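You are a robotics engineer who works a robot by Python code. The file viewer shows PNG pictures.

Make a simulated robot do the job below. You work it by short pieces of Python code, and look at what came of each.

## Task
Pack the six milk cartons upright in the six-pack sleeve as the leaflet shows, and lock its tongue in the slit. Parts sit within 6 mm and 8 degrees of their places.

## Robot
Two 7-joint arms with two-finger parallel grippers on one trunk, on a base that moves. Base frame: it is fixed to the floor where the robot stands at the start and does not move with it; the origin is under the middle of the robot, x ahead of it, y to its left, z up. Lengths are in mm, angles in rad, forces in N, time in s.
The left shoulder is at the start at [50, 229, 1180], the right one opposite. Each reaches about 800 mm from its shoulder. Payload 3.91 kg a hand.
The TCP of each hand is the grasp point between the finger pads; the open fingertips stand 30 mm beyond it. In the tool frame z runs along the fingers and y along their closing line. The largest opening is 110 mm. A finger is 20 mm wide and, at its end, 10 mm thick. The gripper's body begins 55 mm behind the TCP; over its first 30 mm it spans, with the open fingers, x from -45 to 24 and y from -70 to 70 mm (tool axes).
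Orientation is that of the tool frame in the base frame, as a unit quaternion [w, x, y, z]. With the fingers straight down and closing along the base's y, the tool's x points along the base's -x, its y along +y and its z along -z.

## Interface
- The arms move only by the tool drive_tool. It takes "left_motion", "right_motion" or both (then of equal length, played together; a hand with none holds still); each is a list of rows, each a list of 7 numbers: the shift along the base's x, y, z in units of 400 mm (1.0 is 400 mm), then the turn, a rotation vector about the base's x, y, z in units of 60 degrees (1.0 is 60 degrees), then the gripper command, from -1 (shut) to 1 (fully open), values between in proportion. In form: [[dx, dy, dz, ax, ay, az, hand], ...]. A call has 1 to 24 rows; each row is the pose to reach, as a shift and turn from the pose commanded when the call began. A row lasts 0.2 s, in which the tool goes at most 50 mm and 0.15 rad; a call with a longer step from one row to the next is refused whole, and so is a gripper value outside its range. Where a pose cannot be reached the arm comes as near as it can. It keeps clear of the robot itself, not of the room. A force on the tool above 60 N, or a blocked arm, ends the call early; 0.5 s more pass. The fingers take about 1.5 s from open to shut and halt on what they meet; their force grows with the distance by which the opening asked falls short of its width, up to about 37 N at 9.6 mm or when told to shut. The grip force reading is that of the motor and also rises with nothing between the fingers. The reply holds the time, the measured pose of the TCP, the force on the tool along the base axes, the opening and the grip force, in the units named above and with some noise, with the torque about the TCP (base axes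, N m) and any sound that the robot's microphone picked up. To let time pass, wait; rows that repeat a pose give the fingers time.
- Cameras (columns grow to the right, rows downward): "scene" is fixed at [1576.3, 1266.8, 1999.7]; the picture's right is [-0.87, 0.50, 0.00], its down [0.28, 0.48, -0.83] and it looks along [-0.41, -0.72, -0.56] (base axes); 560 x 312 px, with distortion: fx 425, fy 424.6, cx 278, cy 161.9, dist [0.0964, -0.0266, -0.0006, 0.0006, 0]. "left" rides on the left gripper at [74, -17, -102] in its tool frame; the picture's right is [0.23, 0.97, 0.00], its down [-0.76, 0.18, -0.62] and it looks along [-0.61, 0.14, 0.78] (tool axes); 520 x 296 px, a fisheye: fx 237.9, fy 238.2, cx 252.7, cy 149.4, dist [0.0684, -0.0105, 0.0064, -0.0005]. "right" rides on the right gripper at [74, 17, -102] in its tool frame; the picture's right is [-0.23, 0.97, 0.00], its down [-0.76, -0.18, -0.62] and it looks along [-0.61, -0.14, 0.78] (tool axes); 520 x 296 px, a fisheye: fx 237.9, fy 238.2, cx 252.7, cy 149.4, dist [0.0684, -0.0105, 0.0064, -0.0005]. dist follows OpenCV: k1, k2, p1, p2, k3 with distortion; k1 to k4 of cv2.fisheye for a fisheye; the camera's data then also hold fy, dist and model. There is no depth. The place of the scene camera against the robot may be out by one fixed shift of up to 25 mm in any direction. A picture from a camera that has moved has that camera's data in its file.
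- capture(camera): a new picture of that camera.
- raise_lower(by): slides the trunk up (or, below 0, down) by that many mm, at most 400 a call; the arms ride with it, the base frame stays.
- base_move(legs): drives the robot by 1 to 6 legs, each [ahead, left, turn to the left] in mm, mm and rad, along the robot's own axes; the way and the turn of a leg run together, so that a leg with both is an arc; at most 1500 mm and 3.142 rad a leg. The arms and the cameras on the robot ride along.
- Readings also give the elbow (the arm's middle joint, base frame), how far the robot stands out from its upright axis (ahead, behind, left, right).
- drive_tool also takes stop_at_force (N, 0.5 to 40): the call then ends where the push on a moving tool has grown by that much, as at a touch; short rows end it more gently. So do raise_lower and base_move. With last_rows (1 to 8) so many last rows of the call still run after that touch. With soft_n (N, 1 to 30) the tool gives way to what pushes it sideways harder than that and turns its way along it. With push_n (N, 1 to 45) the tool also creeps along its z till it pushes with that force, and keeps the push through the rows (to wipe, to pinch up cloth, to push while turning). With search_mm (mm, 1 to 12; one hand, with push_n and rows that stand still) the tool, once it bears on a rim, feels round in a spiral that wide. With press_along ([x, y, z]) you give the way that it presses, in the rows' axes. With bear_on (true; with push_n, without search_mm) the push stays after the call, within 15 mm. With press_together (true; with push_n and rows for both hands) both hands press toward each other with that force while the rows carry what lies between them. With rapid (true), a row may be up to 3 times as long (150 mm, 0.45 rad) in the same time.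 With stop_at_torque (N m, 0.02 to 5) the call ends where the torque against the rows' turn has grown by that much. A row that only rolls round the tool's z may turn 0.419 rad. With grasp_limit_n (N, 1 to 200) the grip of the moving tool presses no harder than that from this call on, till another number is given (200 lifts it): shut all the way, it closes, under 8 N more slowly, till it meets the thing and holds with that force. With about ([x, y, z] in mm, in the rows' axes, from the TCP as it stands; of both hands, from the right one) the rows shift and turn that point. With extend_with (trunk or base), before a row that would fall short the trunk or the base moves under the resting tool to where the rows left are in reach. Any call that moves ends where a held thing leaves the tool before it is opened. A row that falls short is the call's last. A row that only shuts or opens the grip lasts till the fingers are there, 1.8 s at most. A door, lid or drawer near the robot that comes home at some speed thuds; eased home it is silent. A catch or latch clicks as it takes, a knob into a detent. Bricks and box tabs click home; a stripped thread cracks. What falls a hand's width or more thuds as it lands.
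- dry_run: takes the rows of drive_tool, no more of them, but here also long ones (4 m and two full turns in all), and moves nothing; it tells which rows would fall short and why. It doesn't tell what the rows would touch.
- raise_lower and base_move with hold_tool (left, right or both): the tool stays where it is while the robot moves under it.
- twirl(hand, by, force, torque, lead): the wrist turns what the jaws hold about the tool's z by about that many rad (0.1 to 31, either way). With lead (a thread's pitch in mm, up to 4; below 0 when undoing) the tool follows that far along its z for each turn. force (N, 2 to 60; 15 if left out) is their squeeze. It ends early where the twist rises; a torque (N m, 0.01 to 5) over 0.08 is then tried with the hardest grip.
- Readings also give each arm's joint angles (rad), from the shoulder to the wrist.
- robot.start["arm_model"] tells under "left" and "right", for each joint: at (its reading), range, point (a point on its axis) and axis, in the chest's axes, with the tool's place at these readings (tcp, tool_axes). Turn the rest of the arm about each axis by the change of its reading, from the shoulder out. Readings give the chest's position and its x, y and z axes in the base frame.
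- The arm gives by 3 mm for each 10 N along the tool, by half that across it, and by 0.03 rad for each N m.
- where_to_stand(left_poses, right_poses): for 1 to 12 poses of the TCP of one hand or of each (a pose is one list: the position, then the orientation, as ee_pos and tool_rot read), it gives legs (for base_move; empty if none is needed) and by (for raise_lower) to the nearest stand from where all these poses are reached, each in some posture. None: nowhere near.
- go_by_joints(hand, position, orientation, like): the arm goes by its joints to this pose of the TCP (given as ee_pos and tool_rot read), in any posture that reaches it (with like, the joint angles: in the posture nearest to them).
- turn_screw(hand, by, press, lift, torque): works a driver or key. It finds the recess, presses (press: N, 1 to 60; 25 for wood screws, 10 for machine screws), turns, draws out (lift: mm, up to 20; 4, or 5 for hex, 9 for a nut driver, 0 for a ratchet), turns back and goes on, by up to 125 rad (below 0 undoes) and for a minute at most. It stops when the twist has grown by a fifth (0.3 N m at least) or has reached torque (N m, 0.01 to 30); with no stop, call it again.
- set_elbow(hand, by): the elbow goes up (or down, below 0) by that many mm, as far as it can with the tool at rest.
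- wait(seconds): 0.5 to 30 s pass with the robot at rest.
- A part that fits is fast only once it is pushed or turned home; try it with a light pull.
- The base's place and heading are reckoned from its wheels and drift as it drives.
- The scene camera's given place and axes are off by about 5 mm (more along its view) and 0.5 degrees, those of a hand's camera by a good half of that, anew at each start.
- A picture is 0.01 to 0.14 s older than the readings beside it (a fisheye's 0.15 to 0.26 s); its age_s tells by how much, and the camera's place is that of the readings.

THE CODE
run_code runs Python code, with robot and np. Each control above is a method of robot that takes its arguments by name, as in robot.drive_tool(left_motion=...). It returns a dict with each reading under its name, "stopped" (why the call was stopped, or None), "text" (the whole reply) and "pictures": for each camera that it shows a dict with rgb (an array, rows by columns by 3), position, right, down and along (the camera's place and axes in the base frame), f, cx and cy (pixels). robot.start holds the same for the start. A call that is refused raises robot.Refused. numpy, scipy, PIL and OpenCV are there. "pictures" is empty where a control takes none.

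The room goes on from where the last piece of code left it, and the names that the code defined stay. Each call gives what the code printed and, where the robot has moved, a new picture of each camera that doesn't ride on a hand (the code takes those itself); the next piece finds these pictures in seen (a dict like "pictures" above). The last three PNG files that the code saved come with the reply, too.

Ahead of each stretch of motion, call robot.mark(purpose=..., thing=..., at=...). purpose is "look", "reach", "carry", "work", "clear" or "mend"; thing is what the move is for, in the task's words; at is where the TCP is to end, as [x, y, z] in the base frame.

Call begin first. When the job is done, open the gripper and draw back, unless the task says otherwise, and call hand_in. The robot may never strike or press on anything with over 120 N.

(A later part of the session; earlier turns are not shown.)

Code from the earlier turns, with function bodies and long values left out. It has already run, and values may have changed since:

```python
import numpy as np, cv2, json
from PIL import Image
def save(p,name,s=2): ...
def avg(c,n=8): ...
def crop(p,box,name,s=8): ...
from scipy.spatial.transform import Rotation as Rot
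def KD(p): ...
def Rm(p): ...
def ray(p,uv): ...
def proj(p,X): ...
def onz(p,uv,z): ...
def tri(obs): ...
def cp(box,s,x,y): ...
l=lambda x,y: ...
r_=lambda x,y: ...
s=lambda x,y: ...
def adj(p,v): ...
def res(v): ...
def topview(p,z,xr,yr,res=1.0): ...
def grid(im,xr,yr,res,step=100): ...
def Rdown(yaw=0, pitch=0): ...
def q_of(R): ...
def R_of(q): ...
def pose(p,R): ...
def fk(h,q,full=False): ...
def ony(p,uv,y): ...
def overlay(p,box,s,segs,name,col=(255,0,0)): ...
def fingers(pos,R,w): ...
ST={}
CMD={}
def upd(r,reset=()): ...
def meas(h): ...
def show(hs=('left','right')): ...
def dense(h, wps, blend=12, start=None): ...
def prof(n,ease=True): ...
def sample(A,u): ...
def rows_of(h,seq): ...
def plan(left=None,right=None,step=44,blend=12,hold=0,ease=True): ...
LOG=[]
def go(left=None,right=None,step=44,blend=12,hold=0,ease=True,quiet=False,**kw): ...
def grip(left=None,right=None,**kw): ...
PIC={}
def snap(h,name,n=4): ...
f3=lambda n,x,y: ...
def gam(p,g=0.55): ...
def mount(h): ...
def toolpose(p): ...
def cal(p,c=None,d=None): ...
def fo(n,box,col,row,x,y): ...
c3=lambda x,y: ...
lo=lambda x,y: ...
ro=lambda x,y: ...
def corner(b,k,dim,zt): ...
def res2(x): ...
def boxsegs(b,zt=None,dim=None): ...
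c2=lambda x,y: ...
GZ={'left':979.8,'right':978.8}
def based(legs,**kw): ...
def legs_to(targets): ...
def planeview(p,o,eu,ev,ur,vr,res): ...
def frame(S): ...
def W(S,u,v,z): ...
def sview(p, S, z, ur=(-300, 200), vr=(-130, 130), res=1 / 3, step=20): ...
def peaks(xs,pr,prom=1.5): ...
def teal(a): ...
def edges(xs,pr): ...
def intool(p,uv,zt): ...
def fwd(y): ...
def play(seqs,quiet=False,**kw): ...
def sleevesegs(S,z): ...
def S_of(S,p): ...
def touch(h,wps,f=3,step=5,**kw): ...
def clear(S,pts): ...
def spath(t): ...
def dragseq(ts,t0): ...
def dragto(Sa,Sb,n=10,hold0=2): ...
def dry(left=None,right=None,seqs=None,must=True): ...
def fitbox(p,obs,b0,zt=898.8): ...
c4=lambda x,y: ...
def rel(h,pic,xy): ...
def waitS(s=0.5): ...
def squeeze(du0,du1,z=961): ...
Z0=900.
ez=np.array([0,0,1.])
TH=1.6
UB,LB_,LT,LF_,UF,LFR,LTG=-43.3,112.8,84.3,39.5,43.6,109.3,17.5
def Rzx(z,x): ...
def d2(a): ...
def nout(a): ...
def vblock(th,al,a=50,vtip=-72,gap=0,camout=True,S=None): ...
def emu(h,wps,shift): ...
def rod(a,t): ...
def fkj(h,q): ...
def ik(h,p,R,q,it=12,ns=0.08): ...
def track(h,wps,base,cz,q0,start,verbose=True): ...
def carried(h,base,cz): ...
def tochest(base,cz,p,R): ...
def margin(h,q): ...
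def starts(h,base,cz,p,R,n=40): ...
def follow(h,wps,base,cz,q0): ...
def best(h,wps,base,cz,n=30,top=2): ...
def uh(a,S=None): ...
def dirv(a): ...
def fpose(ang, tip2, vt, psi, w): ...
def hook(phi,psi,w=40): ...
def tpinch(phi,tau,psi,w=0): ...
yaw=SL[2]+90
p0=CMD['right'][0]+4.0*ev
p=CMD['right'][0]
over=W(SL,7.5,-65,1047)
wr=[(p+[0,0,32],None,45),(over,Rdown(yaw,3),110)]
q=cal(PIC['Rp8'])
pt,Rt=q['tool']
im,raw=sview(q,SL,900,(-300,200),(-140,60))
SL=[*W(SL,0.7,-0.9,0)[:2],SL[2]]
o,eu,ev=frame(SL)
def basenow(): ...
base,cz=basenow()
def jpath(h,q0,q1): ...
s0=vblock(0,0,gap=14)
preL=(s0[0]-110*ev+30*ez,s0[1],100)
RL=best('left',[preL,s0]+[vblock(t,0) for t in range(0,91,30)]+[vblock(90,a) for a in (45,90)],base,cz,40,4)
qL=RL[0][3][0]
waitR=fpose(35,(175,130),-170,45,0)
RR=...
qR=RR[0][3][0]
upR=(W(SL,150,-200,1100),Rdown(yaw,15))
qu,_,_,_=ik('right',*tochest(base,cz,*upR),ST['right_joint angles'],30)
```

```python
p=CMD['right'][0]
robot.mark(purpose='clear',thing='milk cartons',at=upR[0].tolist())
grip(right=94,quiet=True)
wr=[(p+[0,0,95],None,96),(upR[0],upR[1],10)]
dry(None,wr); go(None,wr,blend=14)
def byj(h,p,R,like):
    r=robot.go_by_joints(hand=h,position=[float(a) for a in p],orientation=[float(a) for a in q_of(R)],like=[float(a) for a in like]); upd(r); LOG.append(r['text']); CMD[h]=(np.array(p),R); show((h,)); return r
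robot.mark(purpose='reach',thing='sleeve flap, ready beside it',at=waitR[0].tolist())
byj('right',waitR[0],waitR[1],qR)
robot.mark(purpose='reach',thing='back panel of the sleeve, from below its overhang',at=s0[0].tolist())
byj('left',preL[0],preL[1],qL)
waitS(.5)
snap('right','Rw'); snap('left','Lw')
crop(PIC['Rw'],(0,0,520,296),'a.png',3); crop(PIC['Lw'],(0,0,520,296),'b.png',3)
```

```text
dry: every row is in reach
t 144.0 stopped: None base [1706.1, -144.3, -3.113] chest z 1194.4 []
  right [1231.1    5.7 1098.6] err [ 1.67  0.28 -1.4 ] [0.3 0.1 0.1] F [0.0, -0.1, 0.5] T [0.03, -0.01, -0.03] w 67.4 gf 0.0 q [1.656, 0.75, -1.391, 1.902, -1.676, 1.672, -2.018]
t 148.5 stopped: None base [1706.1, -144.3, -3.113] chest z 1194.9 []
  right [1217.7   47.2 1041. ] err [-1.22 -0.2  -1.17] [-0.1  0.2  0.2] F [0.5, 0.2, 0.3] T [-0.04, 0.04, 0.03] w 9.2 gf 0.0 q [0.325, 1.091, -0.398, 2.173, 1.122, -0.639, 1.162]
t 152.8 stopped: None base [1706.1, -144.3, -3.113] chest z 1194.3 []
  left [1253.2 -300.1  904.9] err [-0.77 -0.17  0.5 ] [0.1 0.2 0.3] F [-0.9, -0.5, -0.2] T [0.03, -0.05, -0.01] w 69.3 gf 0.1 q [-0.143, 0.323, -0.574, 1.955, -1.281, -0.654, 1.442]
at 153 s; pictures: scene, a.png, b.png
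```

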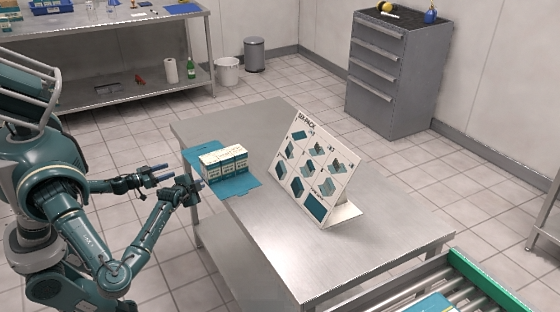

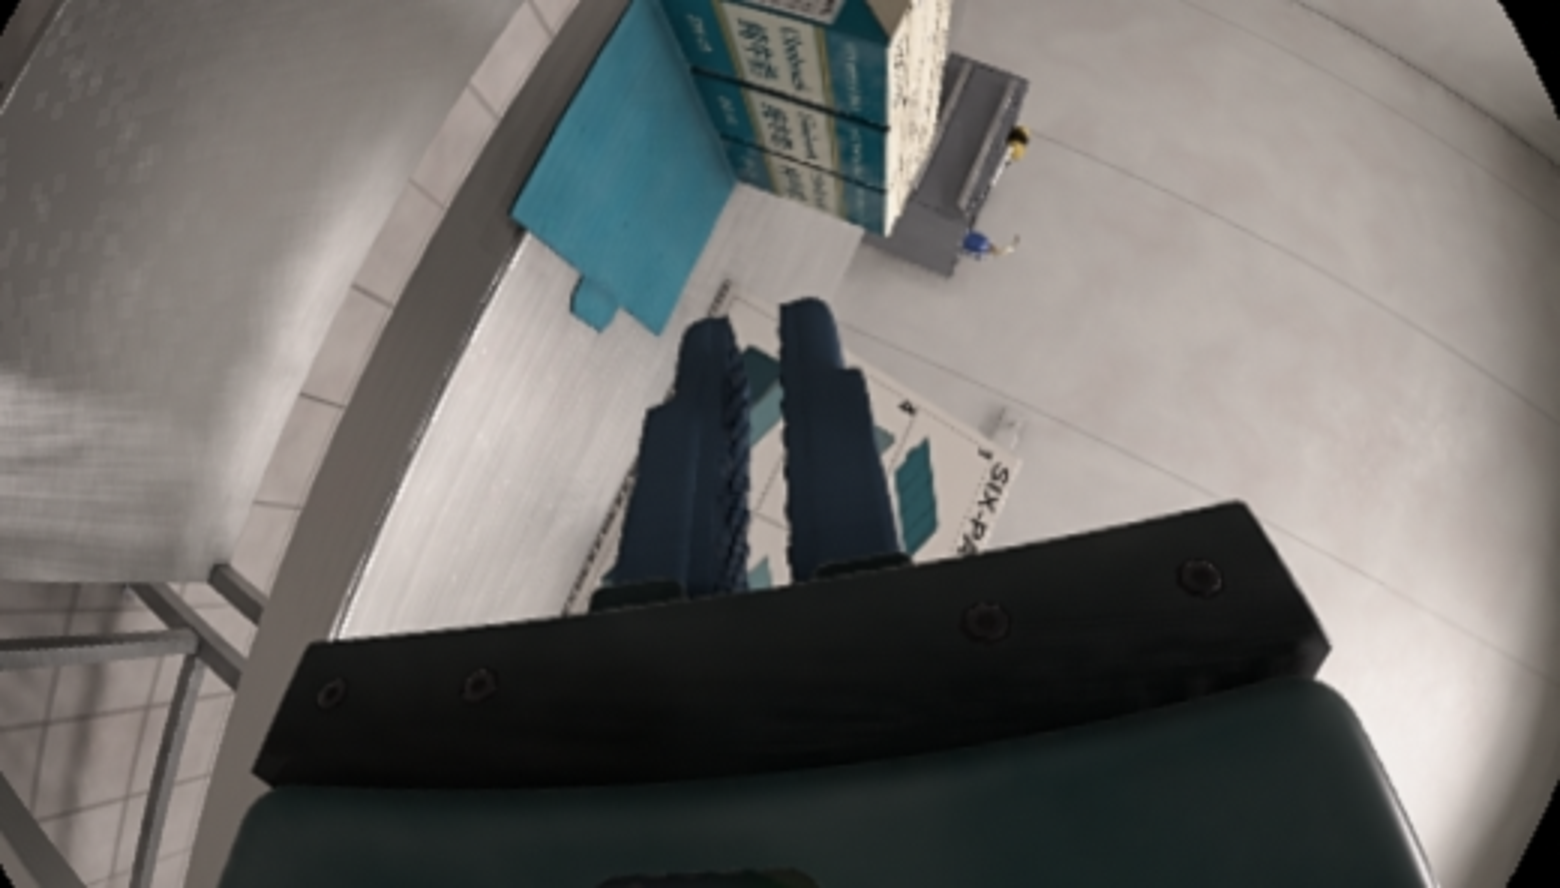

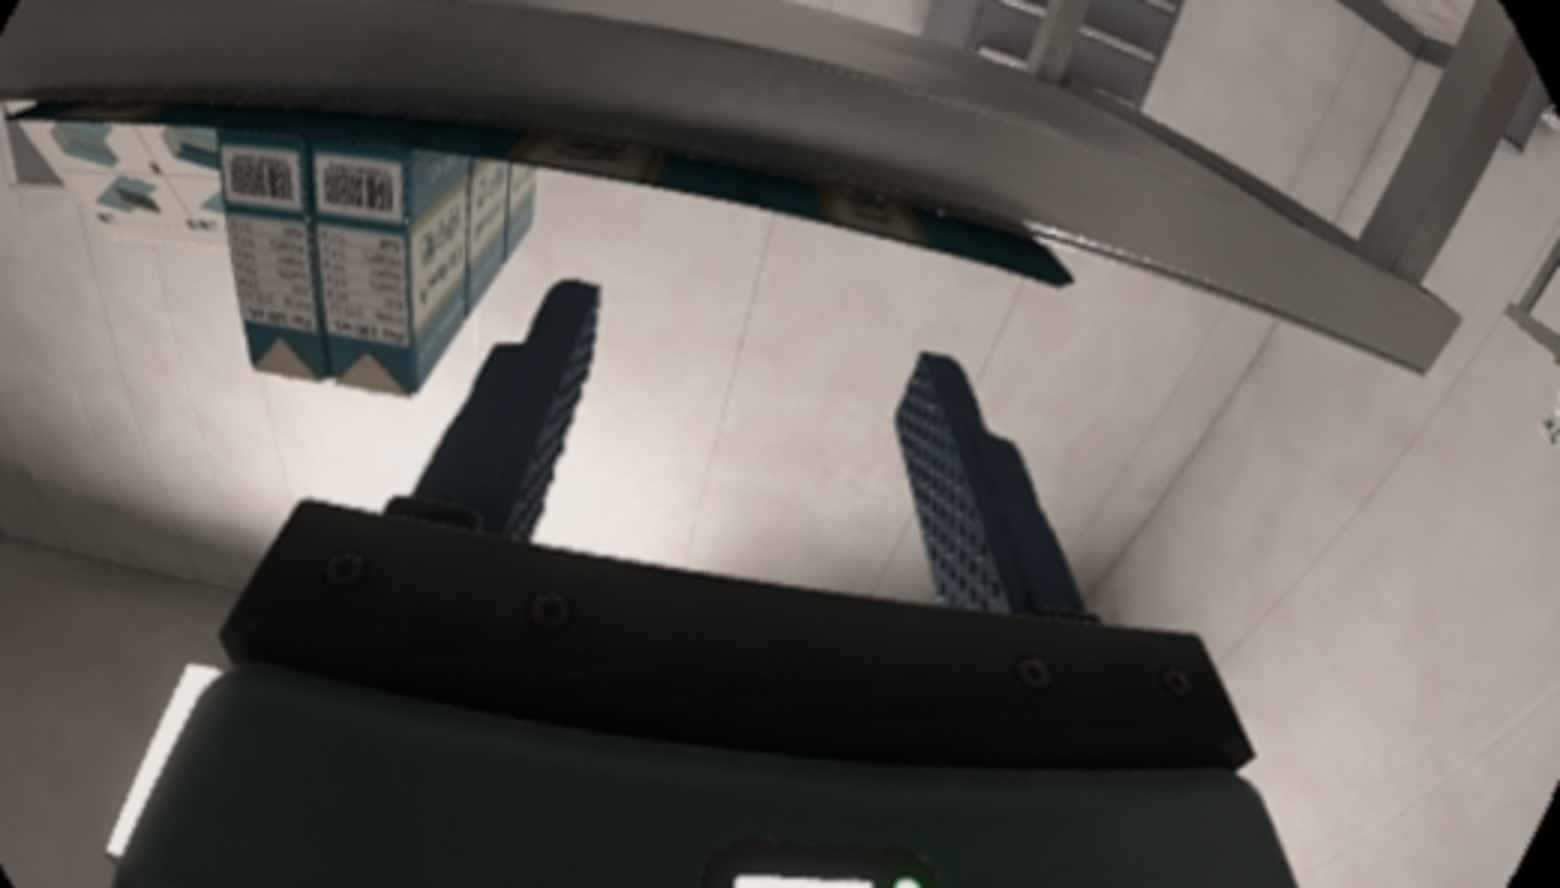

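```python
def model(th=0,al=0,ga=0,phi=0,tau=0,S=None,cart=True):
    S=SL if S is None else S
    P0=np.array([UB,-TH/2]); P1=P0+LB_*d2(th); P2=P1+LT*d2(th+al); P3=P2+LF_*d2(th+al+ga)
    Q0=np.array([UF,-TH/2]); Q1=Q0+LFR*dirv(phi); Q2=Q1+LTG*dirv(phi+tau)
    w=lambda a,v_:W(S,a[0],v_,Z0+a[1]); sg=[]
    for v_ in (-96,96): sg.append([w(a,v_) for a in (P2+27*d2(th+al+ga),P2,P1,P0,Q0,Q1)])
    for a in (P2,P1,Q1): sg.append([w(a,-96),w(a,96)])
    sg.append([w(P3,-84),w(P3,84)])
    sg.append([w(Q1,-25),w(Q1+9*dirv(phi+tau),-25),w(Q2,-18),w(Q2,18),w(Q1+9*dirv(phi+tau),25),w(Q1,25)])
    s1,s2=P2+2.7*d2(th+al+ga),P2+7.7*d2(th+al+ga); sg.append([w(s1,-26.5),w(s1,26.5),w(s2,26.5),w(s2,-26.5),w(s1,-26.5)])
    if cart: sg.append([W(S,-40,-94,Z0),W(S,-40,-94,Z0+105),W(S,40,-94,Z0+105),W(S,40,-94,Z0)])
    return sg
edge=[[W(SL,u,-70-0.056*u,898.3) for u in (-400,-200,0,200,400)]]
overlay(gam(cal(PIC['Lw']),.7),(0,0,400,160),4,model()+edge,'a.png')
overlay(gam(cal(PIC['Rw']),.7),(130,0,360,140),6,model()+edge,'b.png');
```

```text
at 153 s; pictures: a.png, b.png
```

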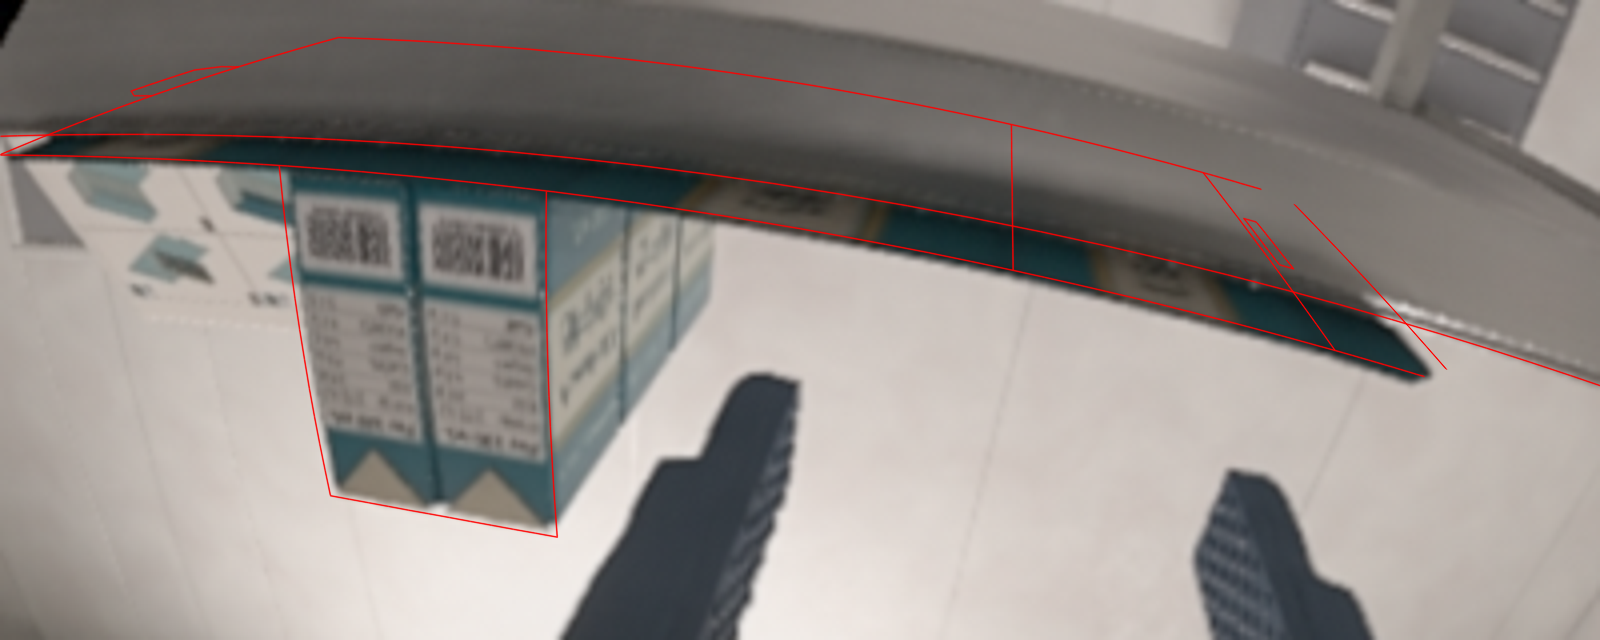

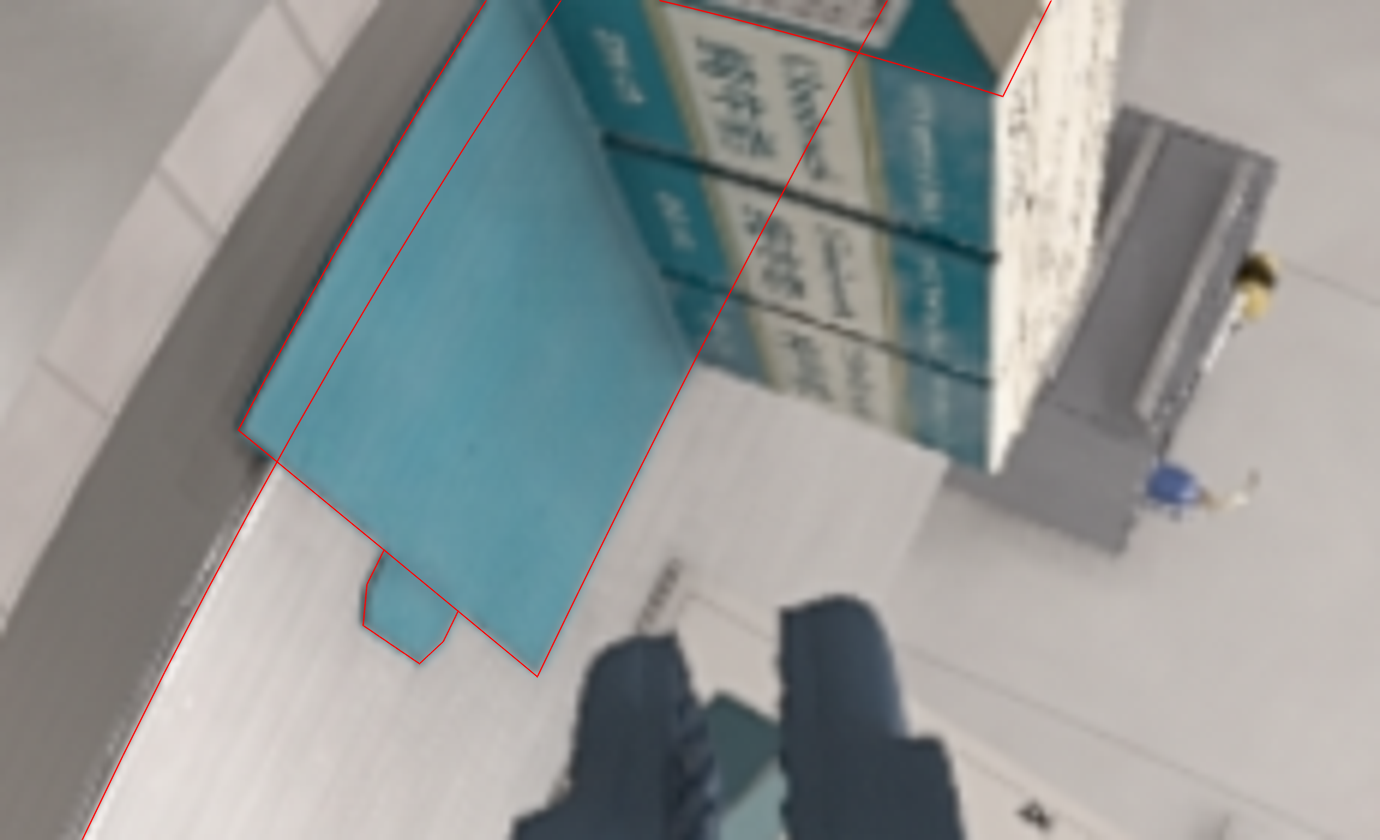

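```python
VT=-74
vb=lambda th,al,**k: vblock(th,al,vtip=VT,**k)
s0=vb(0,0,gap=10)
wl=[(s0[0]-45*ev,s0[1],100),s0]
dry(wl+[vb(t,0) for t in range(0,91,10)]+[vb(90,a) for a in range(10,91,10)])
robot.mark(purpose='reach',thing='back panel of the sleeve, from below its overhang',at=s0[0].tolist())
go(wl,step=25,blend=8)
robot.mark(purpose='work',thing='raise the back panel',at=vb(90,0)[0].tolist())
go([vb(t,0) for t in range(0,51,5)],step=24,blend=2,hold=1)
snap('right','Rf1'); snap('left','Lf1')
overlay(gam(cal(PIC['Lf1']),.7),(0,0,520,220),3,model(50),'a.png')
overlay(gam(cal(PIC['Rf1']),.7),(130,0,520,160),4,model(50),'b.png');
```

```text
dry: every row is in reach
t 155.2 stopped: None base [1706.1, -144.3, -3.113] chest z 1194.2 []
  left [1143.7 -304.3  877.8] err [-2.36  0.06 -0.6 ] [-0.1 -0.  -0. ] F [-0.7, 0.7, 0.8] T [0.01, -0.01, 0.01] w 100.2 gf 0.0 q [0.159, 0.223, -0.548, 1.552, -1.3, -0.536, 1.571]
t 158.9 stopped: None base [1706.1, -144.3, -3.113] chest z 1194.4 []
  left [1144.9 -272.7  978.3] err [ 0.15 -0.33 -0.37] [0.1 0.  0. ] F [1.0, -1.3, -1.3] T [0.02, -0.02, -0.02] w 100.2 gf 0.1 q [0.38, 0.36, -0.794, 1.808, -0.843, -0.881, 0.398]
at 159 s; pictures: scene, a.png, b.png
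```

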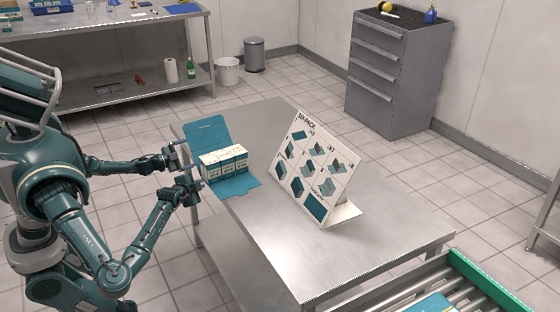

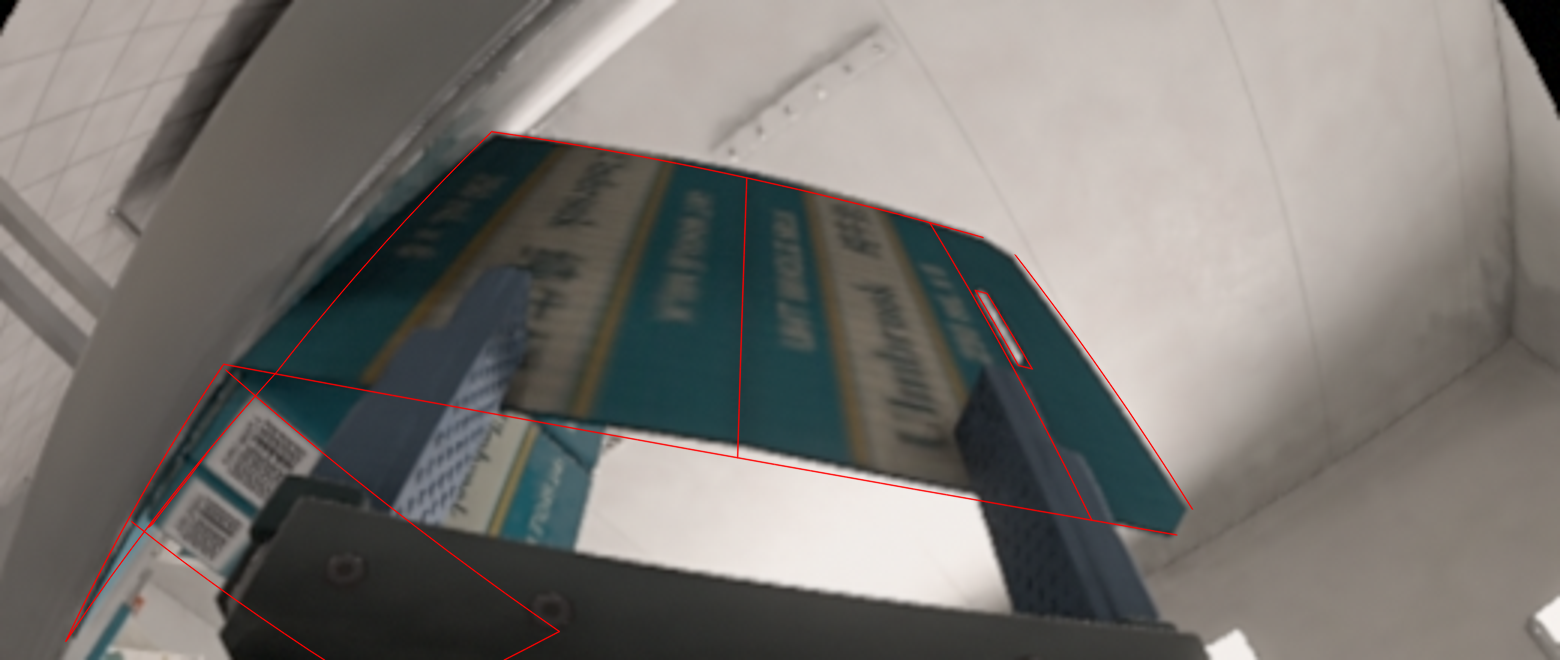

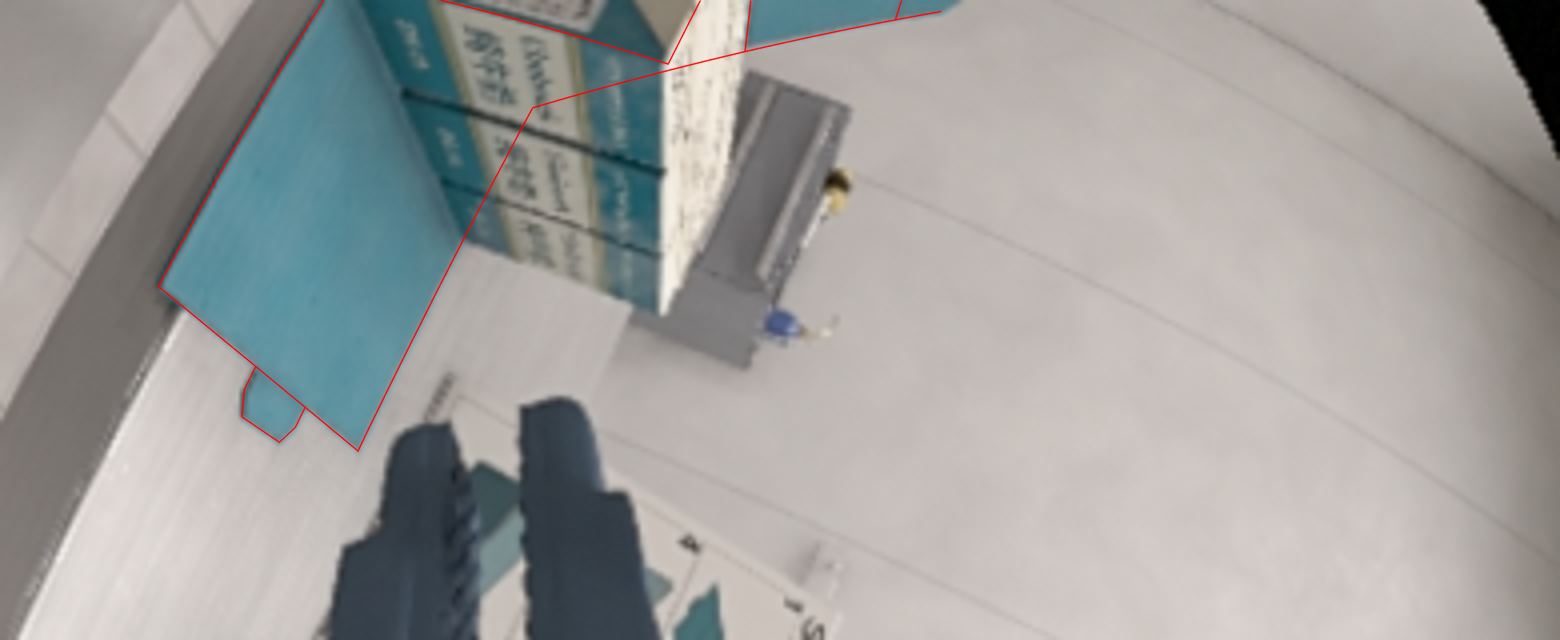

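```python
go([vb(t,0) for t in (55,60,65,70,75,80,85,89.5)],step=22,blend=2,hold=2)
snap('right','Rf2'); snap('left','Lf2')
overlay(gam(cal(PIC['Lf2']),.7),(0,0,520,220),3,model(90),'a.png')
overlay(gam(cal(PIC['Rf2']),.7),(130,0,520,160),4,model(90),'b.png');
```

```text
t 162.2 stopped: None base [1706.1, -144.3, -3.113] chest z 1194.9 []
  left [1141.8 -203.3 1013.1] err [-0.12  0.13  1.2 ] [ 0.1 -0.1  0.2] F [0.2, -0.4, -0.6] T [0.02, 0.01, 0.0] w 100.1 gf 0.1 q [0.597, 0.269, -1.021, 1.761, -0.782, -1.117, -0.278]
at 162 s; pictures: scene, a.png, b.png
```

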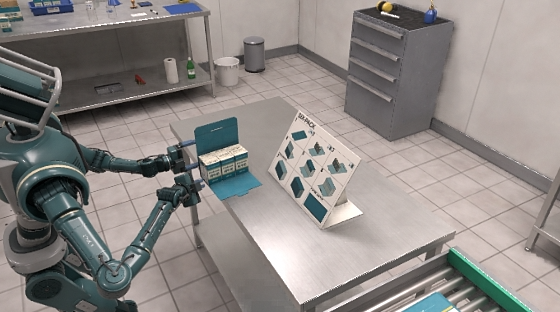

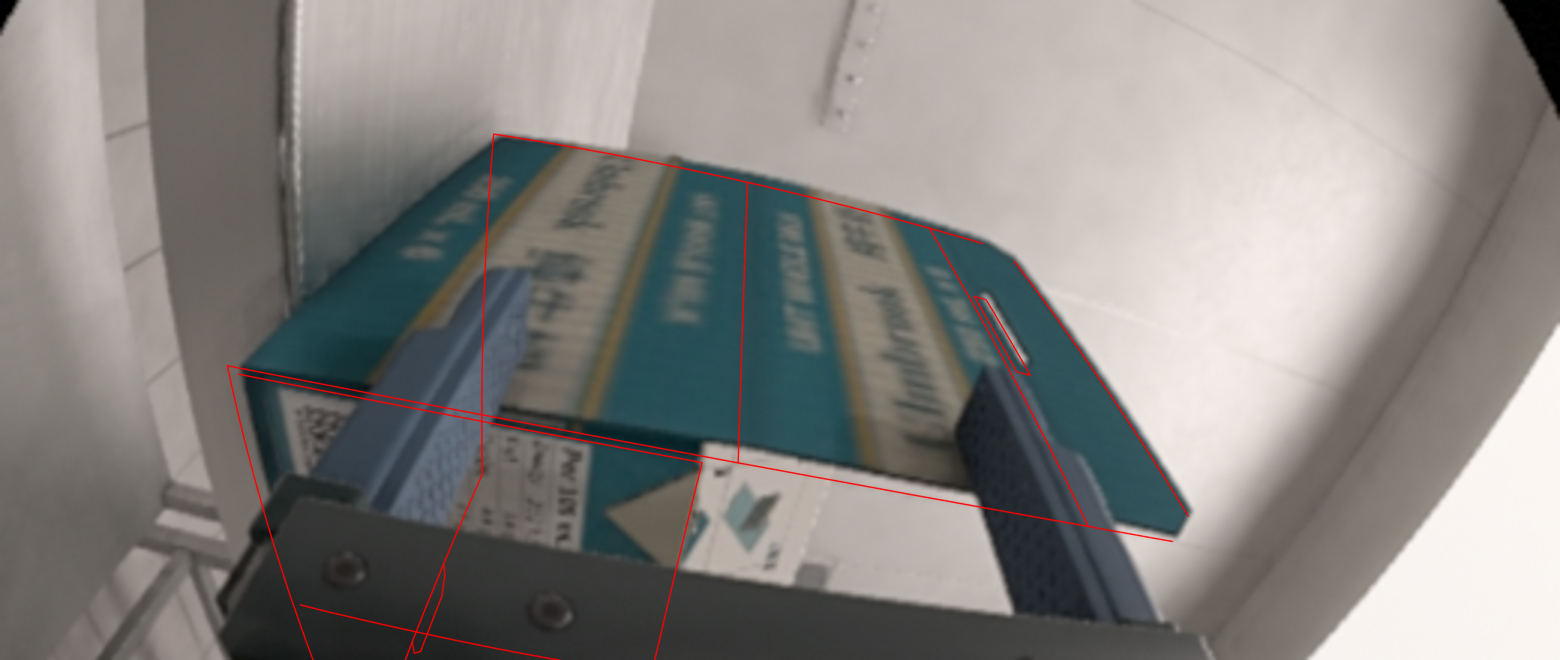

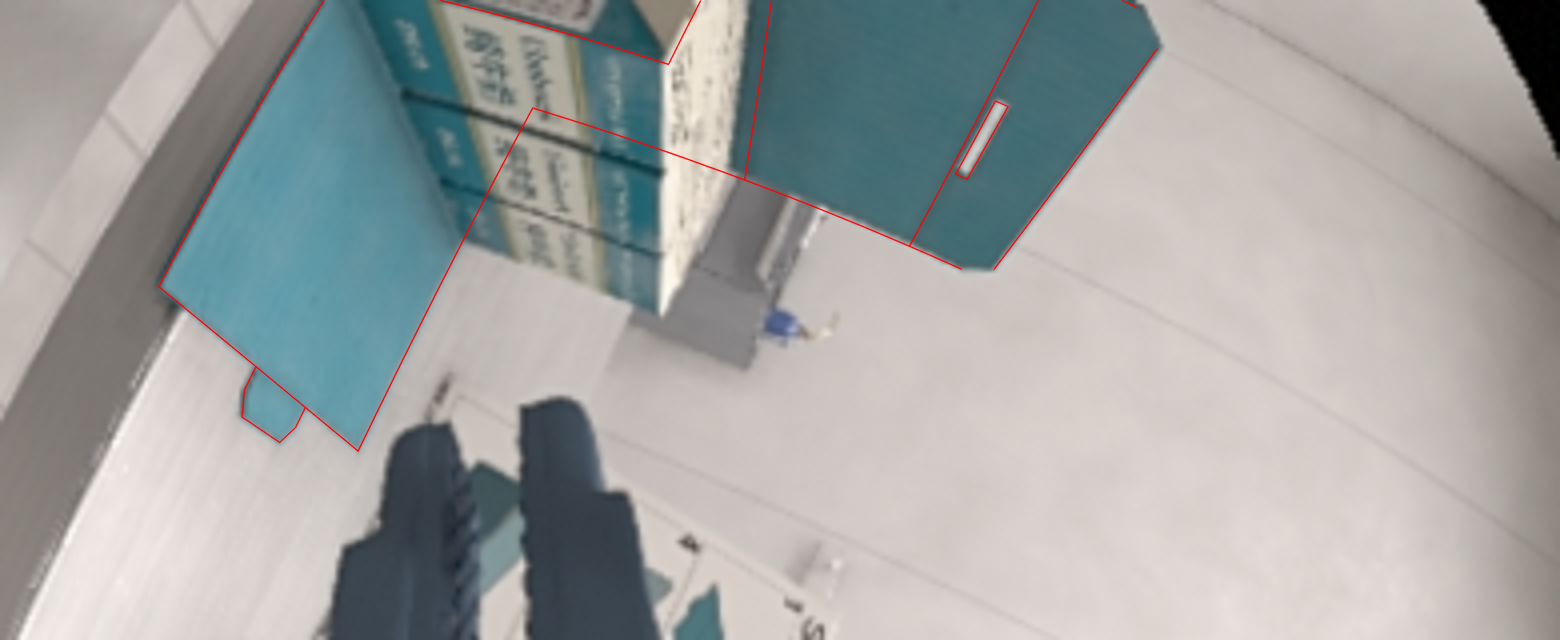

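```python
robot.mark(purpose='work',thing='fold the top panel over the cartons',at=vb(90,90)[0].tolist())
go([vb(90,a) for a in range(5,51,5)],step=18,blend=2,hold=1)
snap('right','Rf3'); snap('left','Lf3')
robot.mark(purpose='look',thing='spring-back of the creases',at=vb(90,50,gap=10)[0].tolist())
go([vb(90,50,gap=10)],step=8,hold=3)
snap('right','Rf4'); snap('left','Lf4')
a=overlay(gam(cal(PIC['Lf3']),.7),(60,0,460,220),3,model(90,50),None); b=overlay(gam(cal(PIC['Lf4']),.7),(60,0,460,220),3,model(90,50),None)
Image.fromarray(np.vstack([a,b])).save('a.png')
a=overlay(gam(cal(PIC['Rf3']),.7),(230,0,480,130),4,model(90,50),None); b=overlay(gam(cal(PIC['Rf4']),.7),(230,0,480,130),4,model(90,50),None)
Image.fromarray(np.vstack([a,b])).save('b.png')
```

```text
t 165.1 stopped: None base [1706.1, -144.3, -3.113] chest z 1195.0 []
  left [1140.5 -182.1 1007.6] err [-0.55  0.13 -0.  ] [0.1 0.2 0.2] F [0.7, 0.0, 3.8] T [0.12, 0.04, 0.03] w 91.8 gf 1.2 q [0.696, 0.255, -1.157, 1.703, -0.764, -1.199, -0.625]
t 166.2 stopped: None base [1706.1, -144.3, -3.113] chest z 1195.0 []
  left [1142.5 -190.7 1011.4] err [ 1.08  0.59 -0.43] [0.  0.2 0.1] F [0.5, -1.2, 0.3] T [0.08, 0.02, 0.0] w 91.6 gf 0.1 q [0.695, 0.283, -1.145, 1.733, -0.747, -1.197, -0.637]
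at 166 s; pictures: scene, a.png, b.png
```

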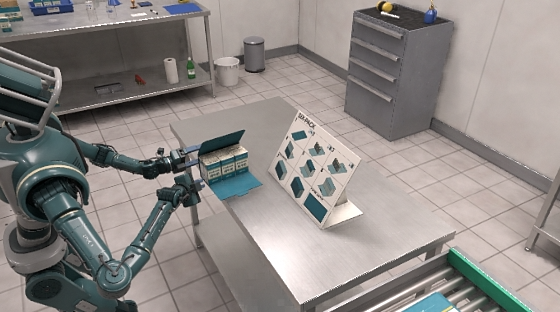

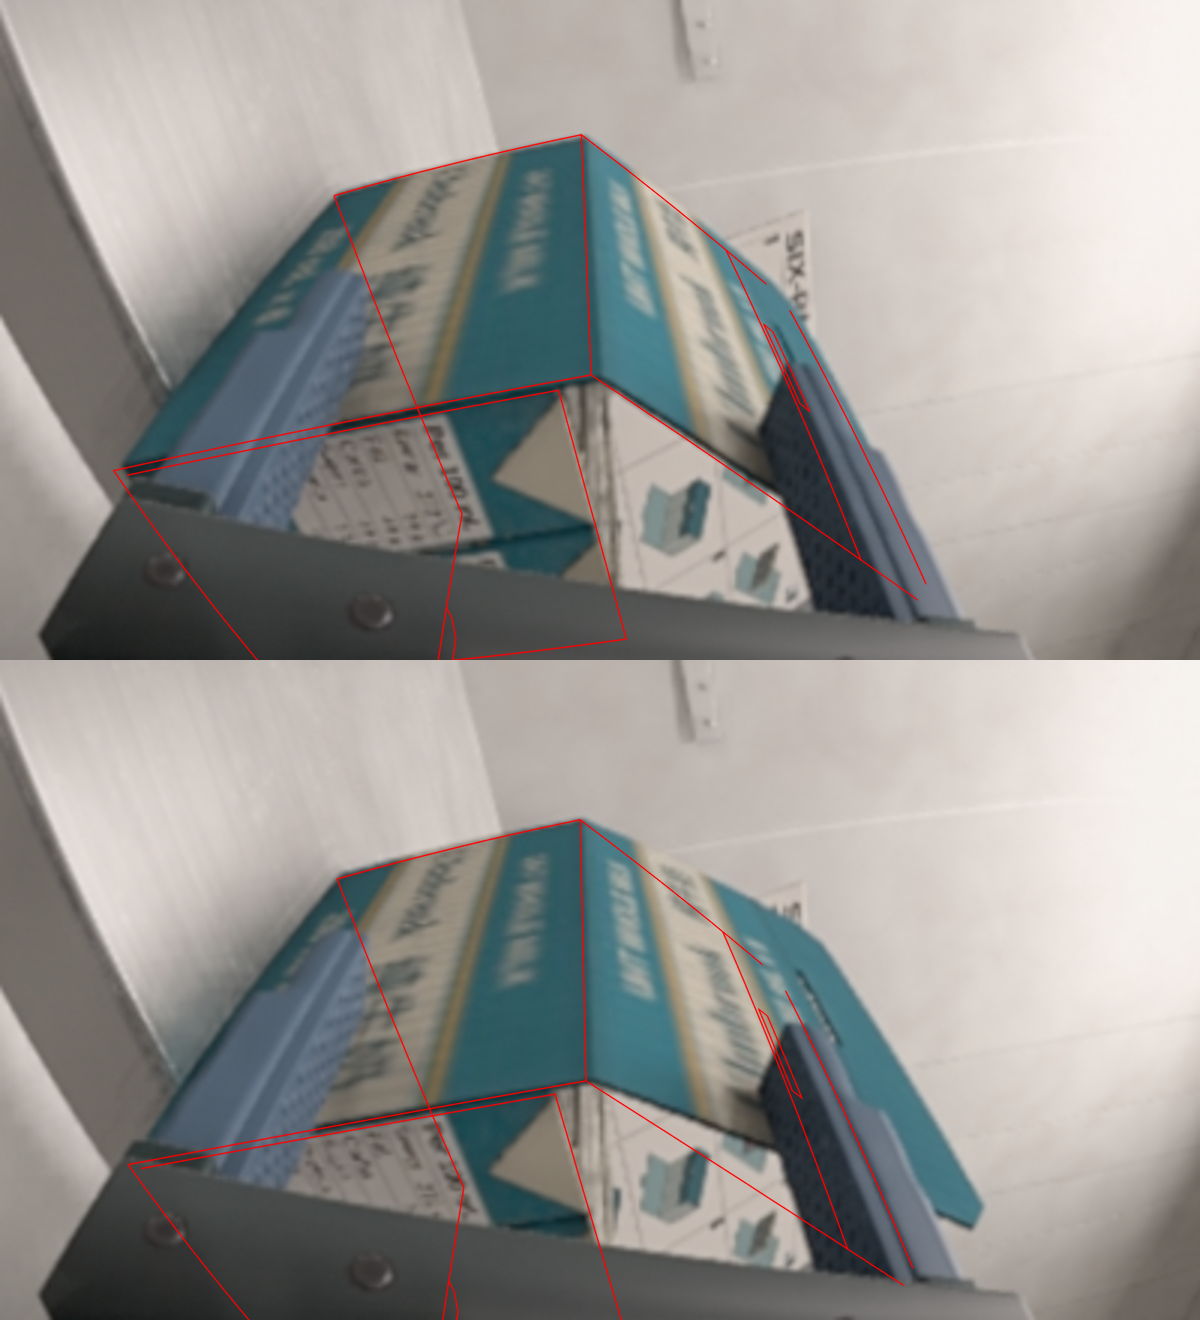

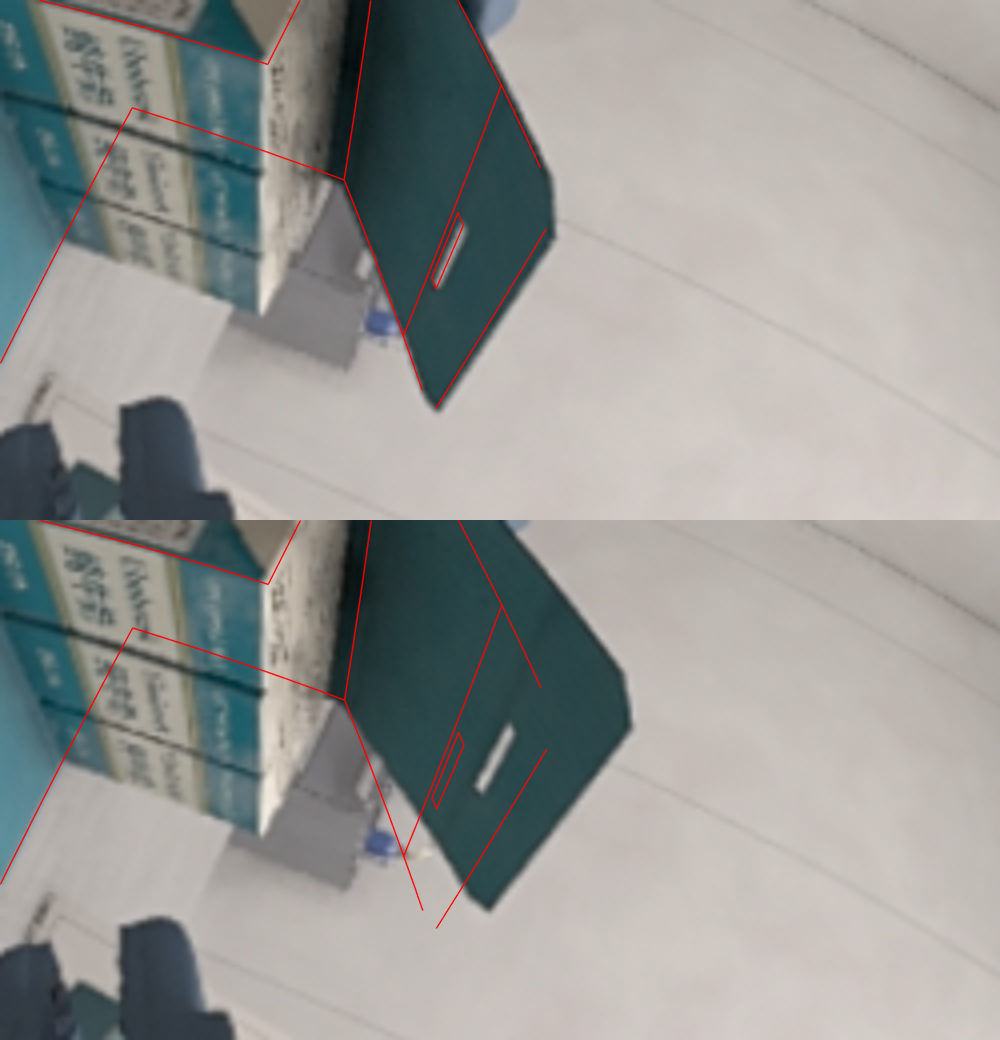

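```python
robot.mark(purpose='work',thing='fold the top panel over the cartons',at=vb(90,90)[0].tolist())
def vb2(al,du=-1.2,dh=0):
    p,R,w=vb(90,al); return p+du*eu+dh*ez,R,w
go([vb2(a) for a in range(55,91,5)],step=16,blend=2,hold=2)
snap('right','Rf5'); snap('left','Lf5')
overlay(gam(cal(PIC['Lf5']),.7),(100,40,420,220),5,model(90,90),'a.png')
overlay(gam(cal(PIC['Rf5']),.7),(160,0,380,130),6,model(90,90),'b.png');
```

```text
t 168.9 stopped: None base [1706.1, -144.3, -3.113] chest z 1195.0 []
  left [1140.8 -175.8  996.4] err [ 0.03 -0.46  1.93] [ 0.4 -0.2  0.2] F [-0.1, 0.7, 1.9] T [0.06, 0.05, 0.05] w 72.4 gf 0.4 q [0.747, 0.258, -1.243, 1.669, -0.744, -1.237, -0.899]
at 169 s; pictures: scene, a.png, b.png
```

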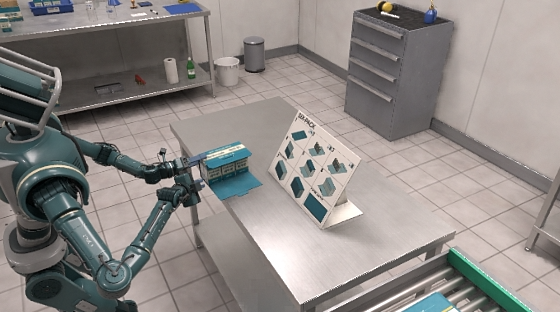

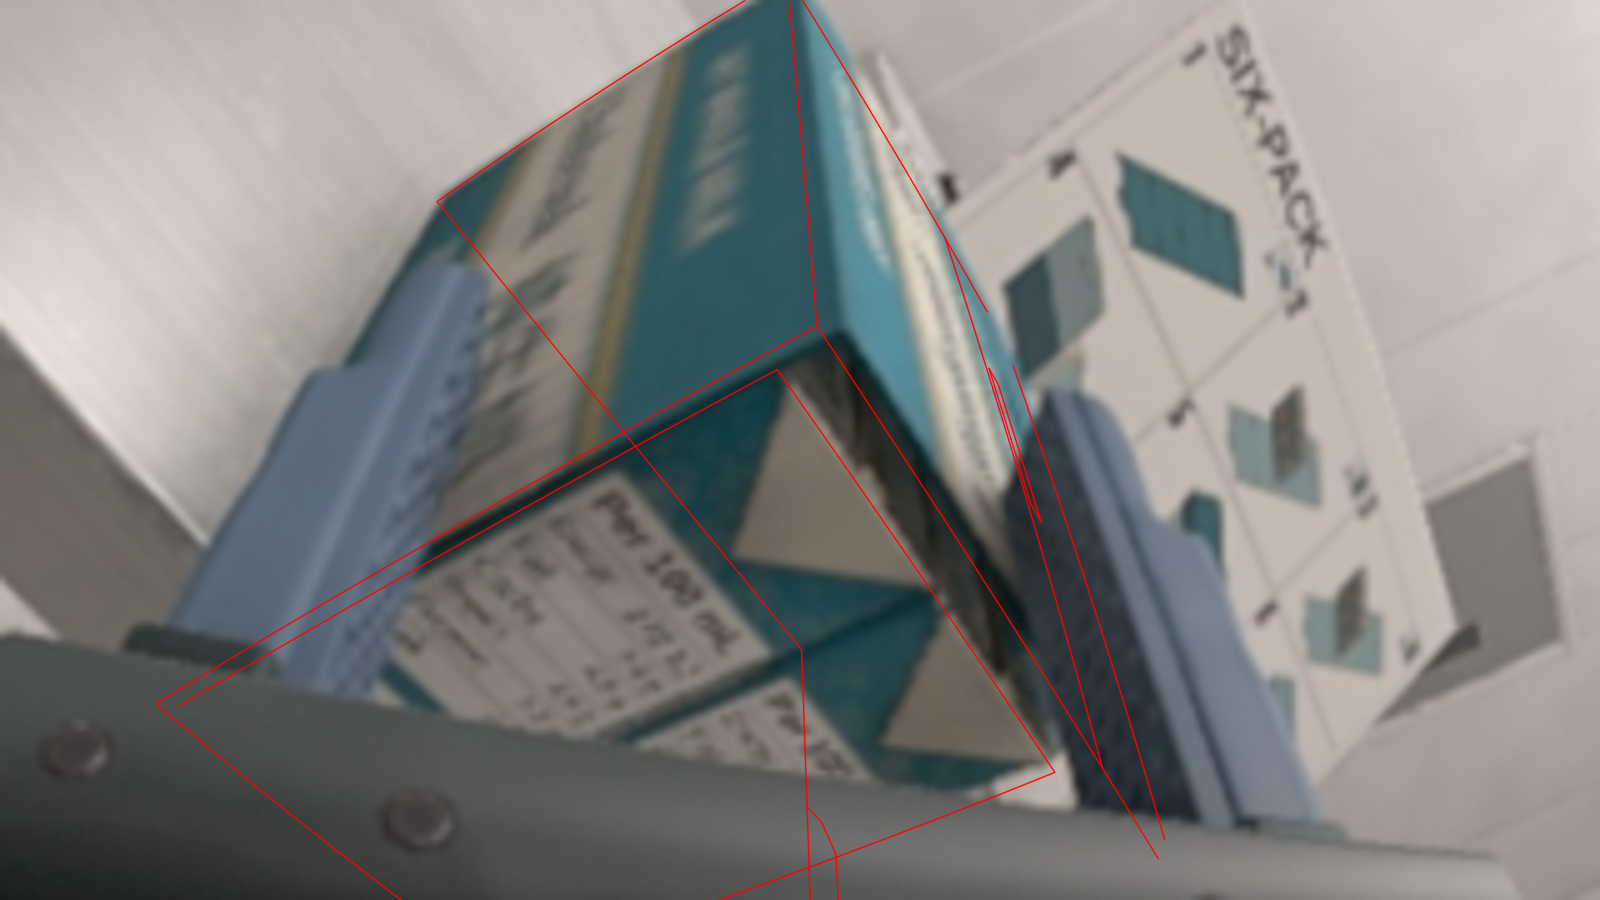

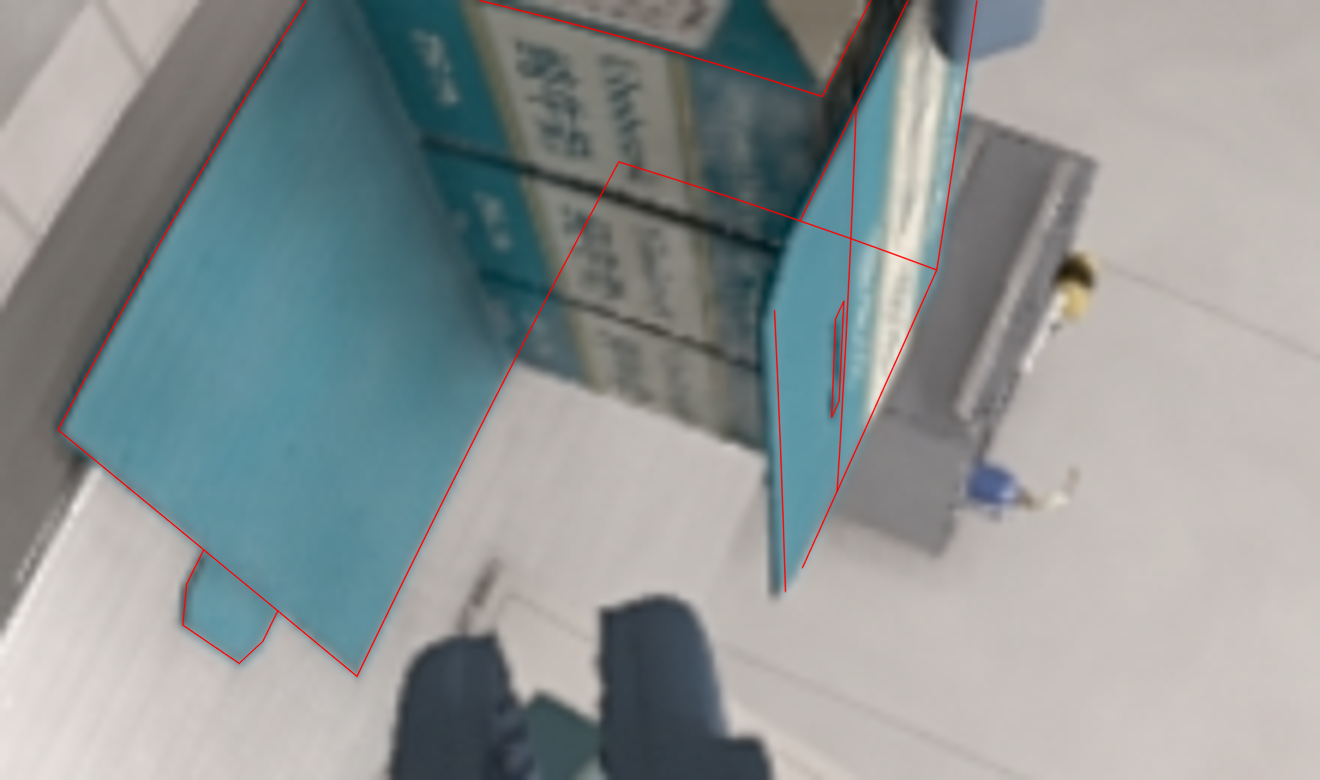

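```python
def flappush(ga,hc,uc=43.,gap=0,psi=55,vt=-30,r=30):
    nu=90-ga; ang=4+0.5*nu; d=dirv(-ga); n=dirv(nu)
    c=np.array([uc,hc])+r*d+(1.5+gap)*n
    dt=dirv(ang); nn=dirv(ang+90)
    return fpose(ang,c+10*np.cos(np.radians(psi))*dt+10*nn,vt,psi,0)
fl=[flappush(0,112.5,gap=14),flappush(0,112.5),flappush(8,109)]+[flappush(g,107.5) for g in (20,30,40,50,60,70,80)]+[flappush(88,108)]
dry(None,fl)
robot.mark(purpose='reach',thing='sleeve flap',at=fl[1][0].tolist())
go(None,[flappush(0,112.5,gap=45,vt=-60),fl[0]],step=36,blend=10,quiet=True)
robot.mark(purpose='work',thing='fold the flap down',at=fl[-1][0].tolist())
go(None,fl[1:7],step=11,blend=2,hold=1,quiet=True); show()
snap('right','Rf6'); snap('left','Lf6')
overlay(gam(cal(PIC['Lf6']),.7),(100,40,420,220),4,model(90,94,46),'a.png')
overlay(gam(cal(PIC['Rf6']),.7),(100,0,420,180),4,model(90,94,46),'b.png');
```

```text
dry: every row is in reach
t 175.1 stopped: None base [1706.1, -144.3, -3.113] chest z 1195.0 []
  left [1140.6 -174.7  994.8] err [-0.17  0.64  0.33] [ 0.3 -0.2  0. ] F [0.2, 0.8, -0.3] T [0.0, -0.02, 0.02] w 72.4 gf 0.0 q [0.747, 0.257, -1.243, 1.665, -0.744, -1.237, -0.899]
  right [1079.2  -62.3 1008.6] err [-0.15  1.44  1.65] [-0.   0.4 -0.1] F [1.5, 1.8, 3.4] T [-0.02, -0.03, -0.02] w 0.2 gf 0.1 q [0.724, 0.476, -0.571, 1.459, 1.381, -0.778, 0.672]
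at 175 s; pictures: scene, a.png, b.png
```

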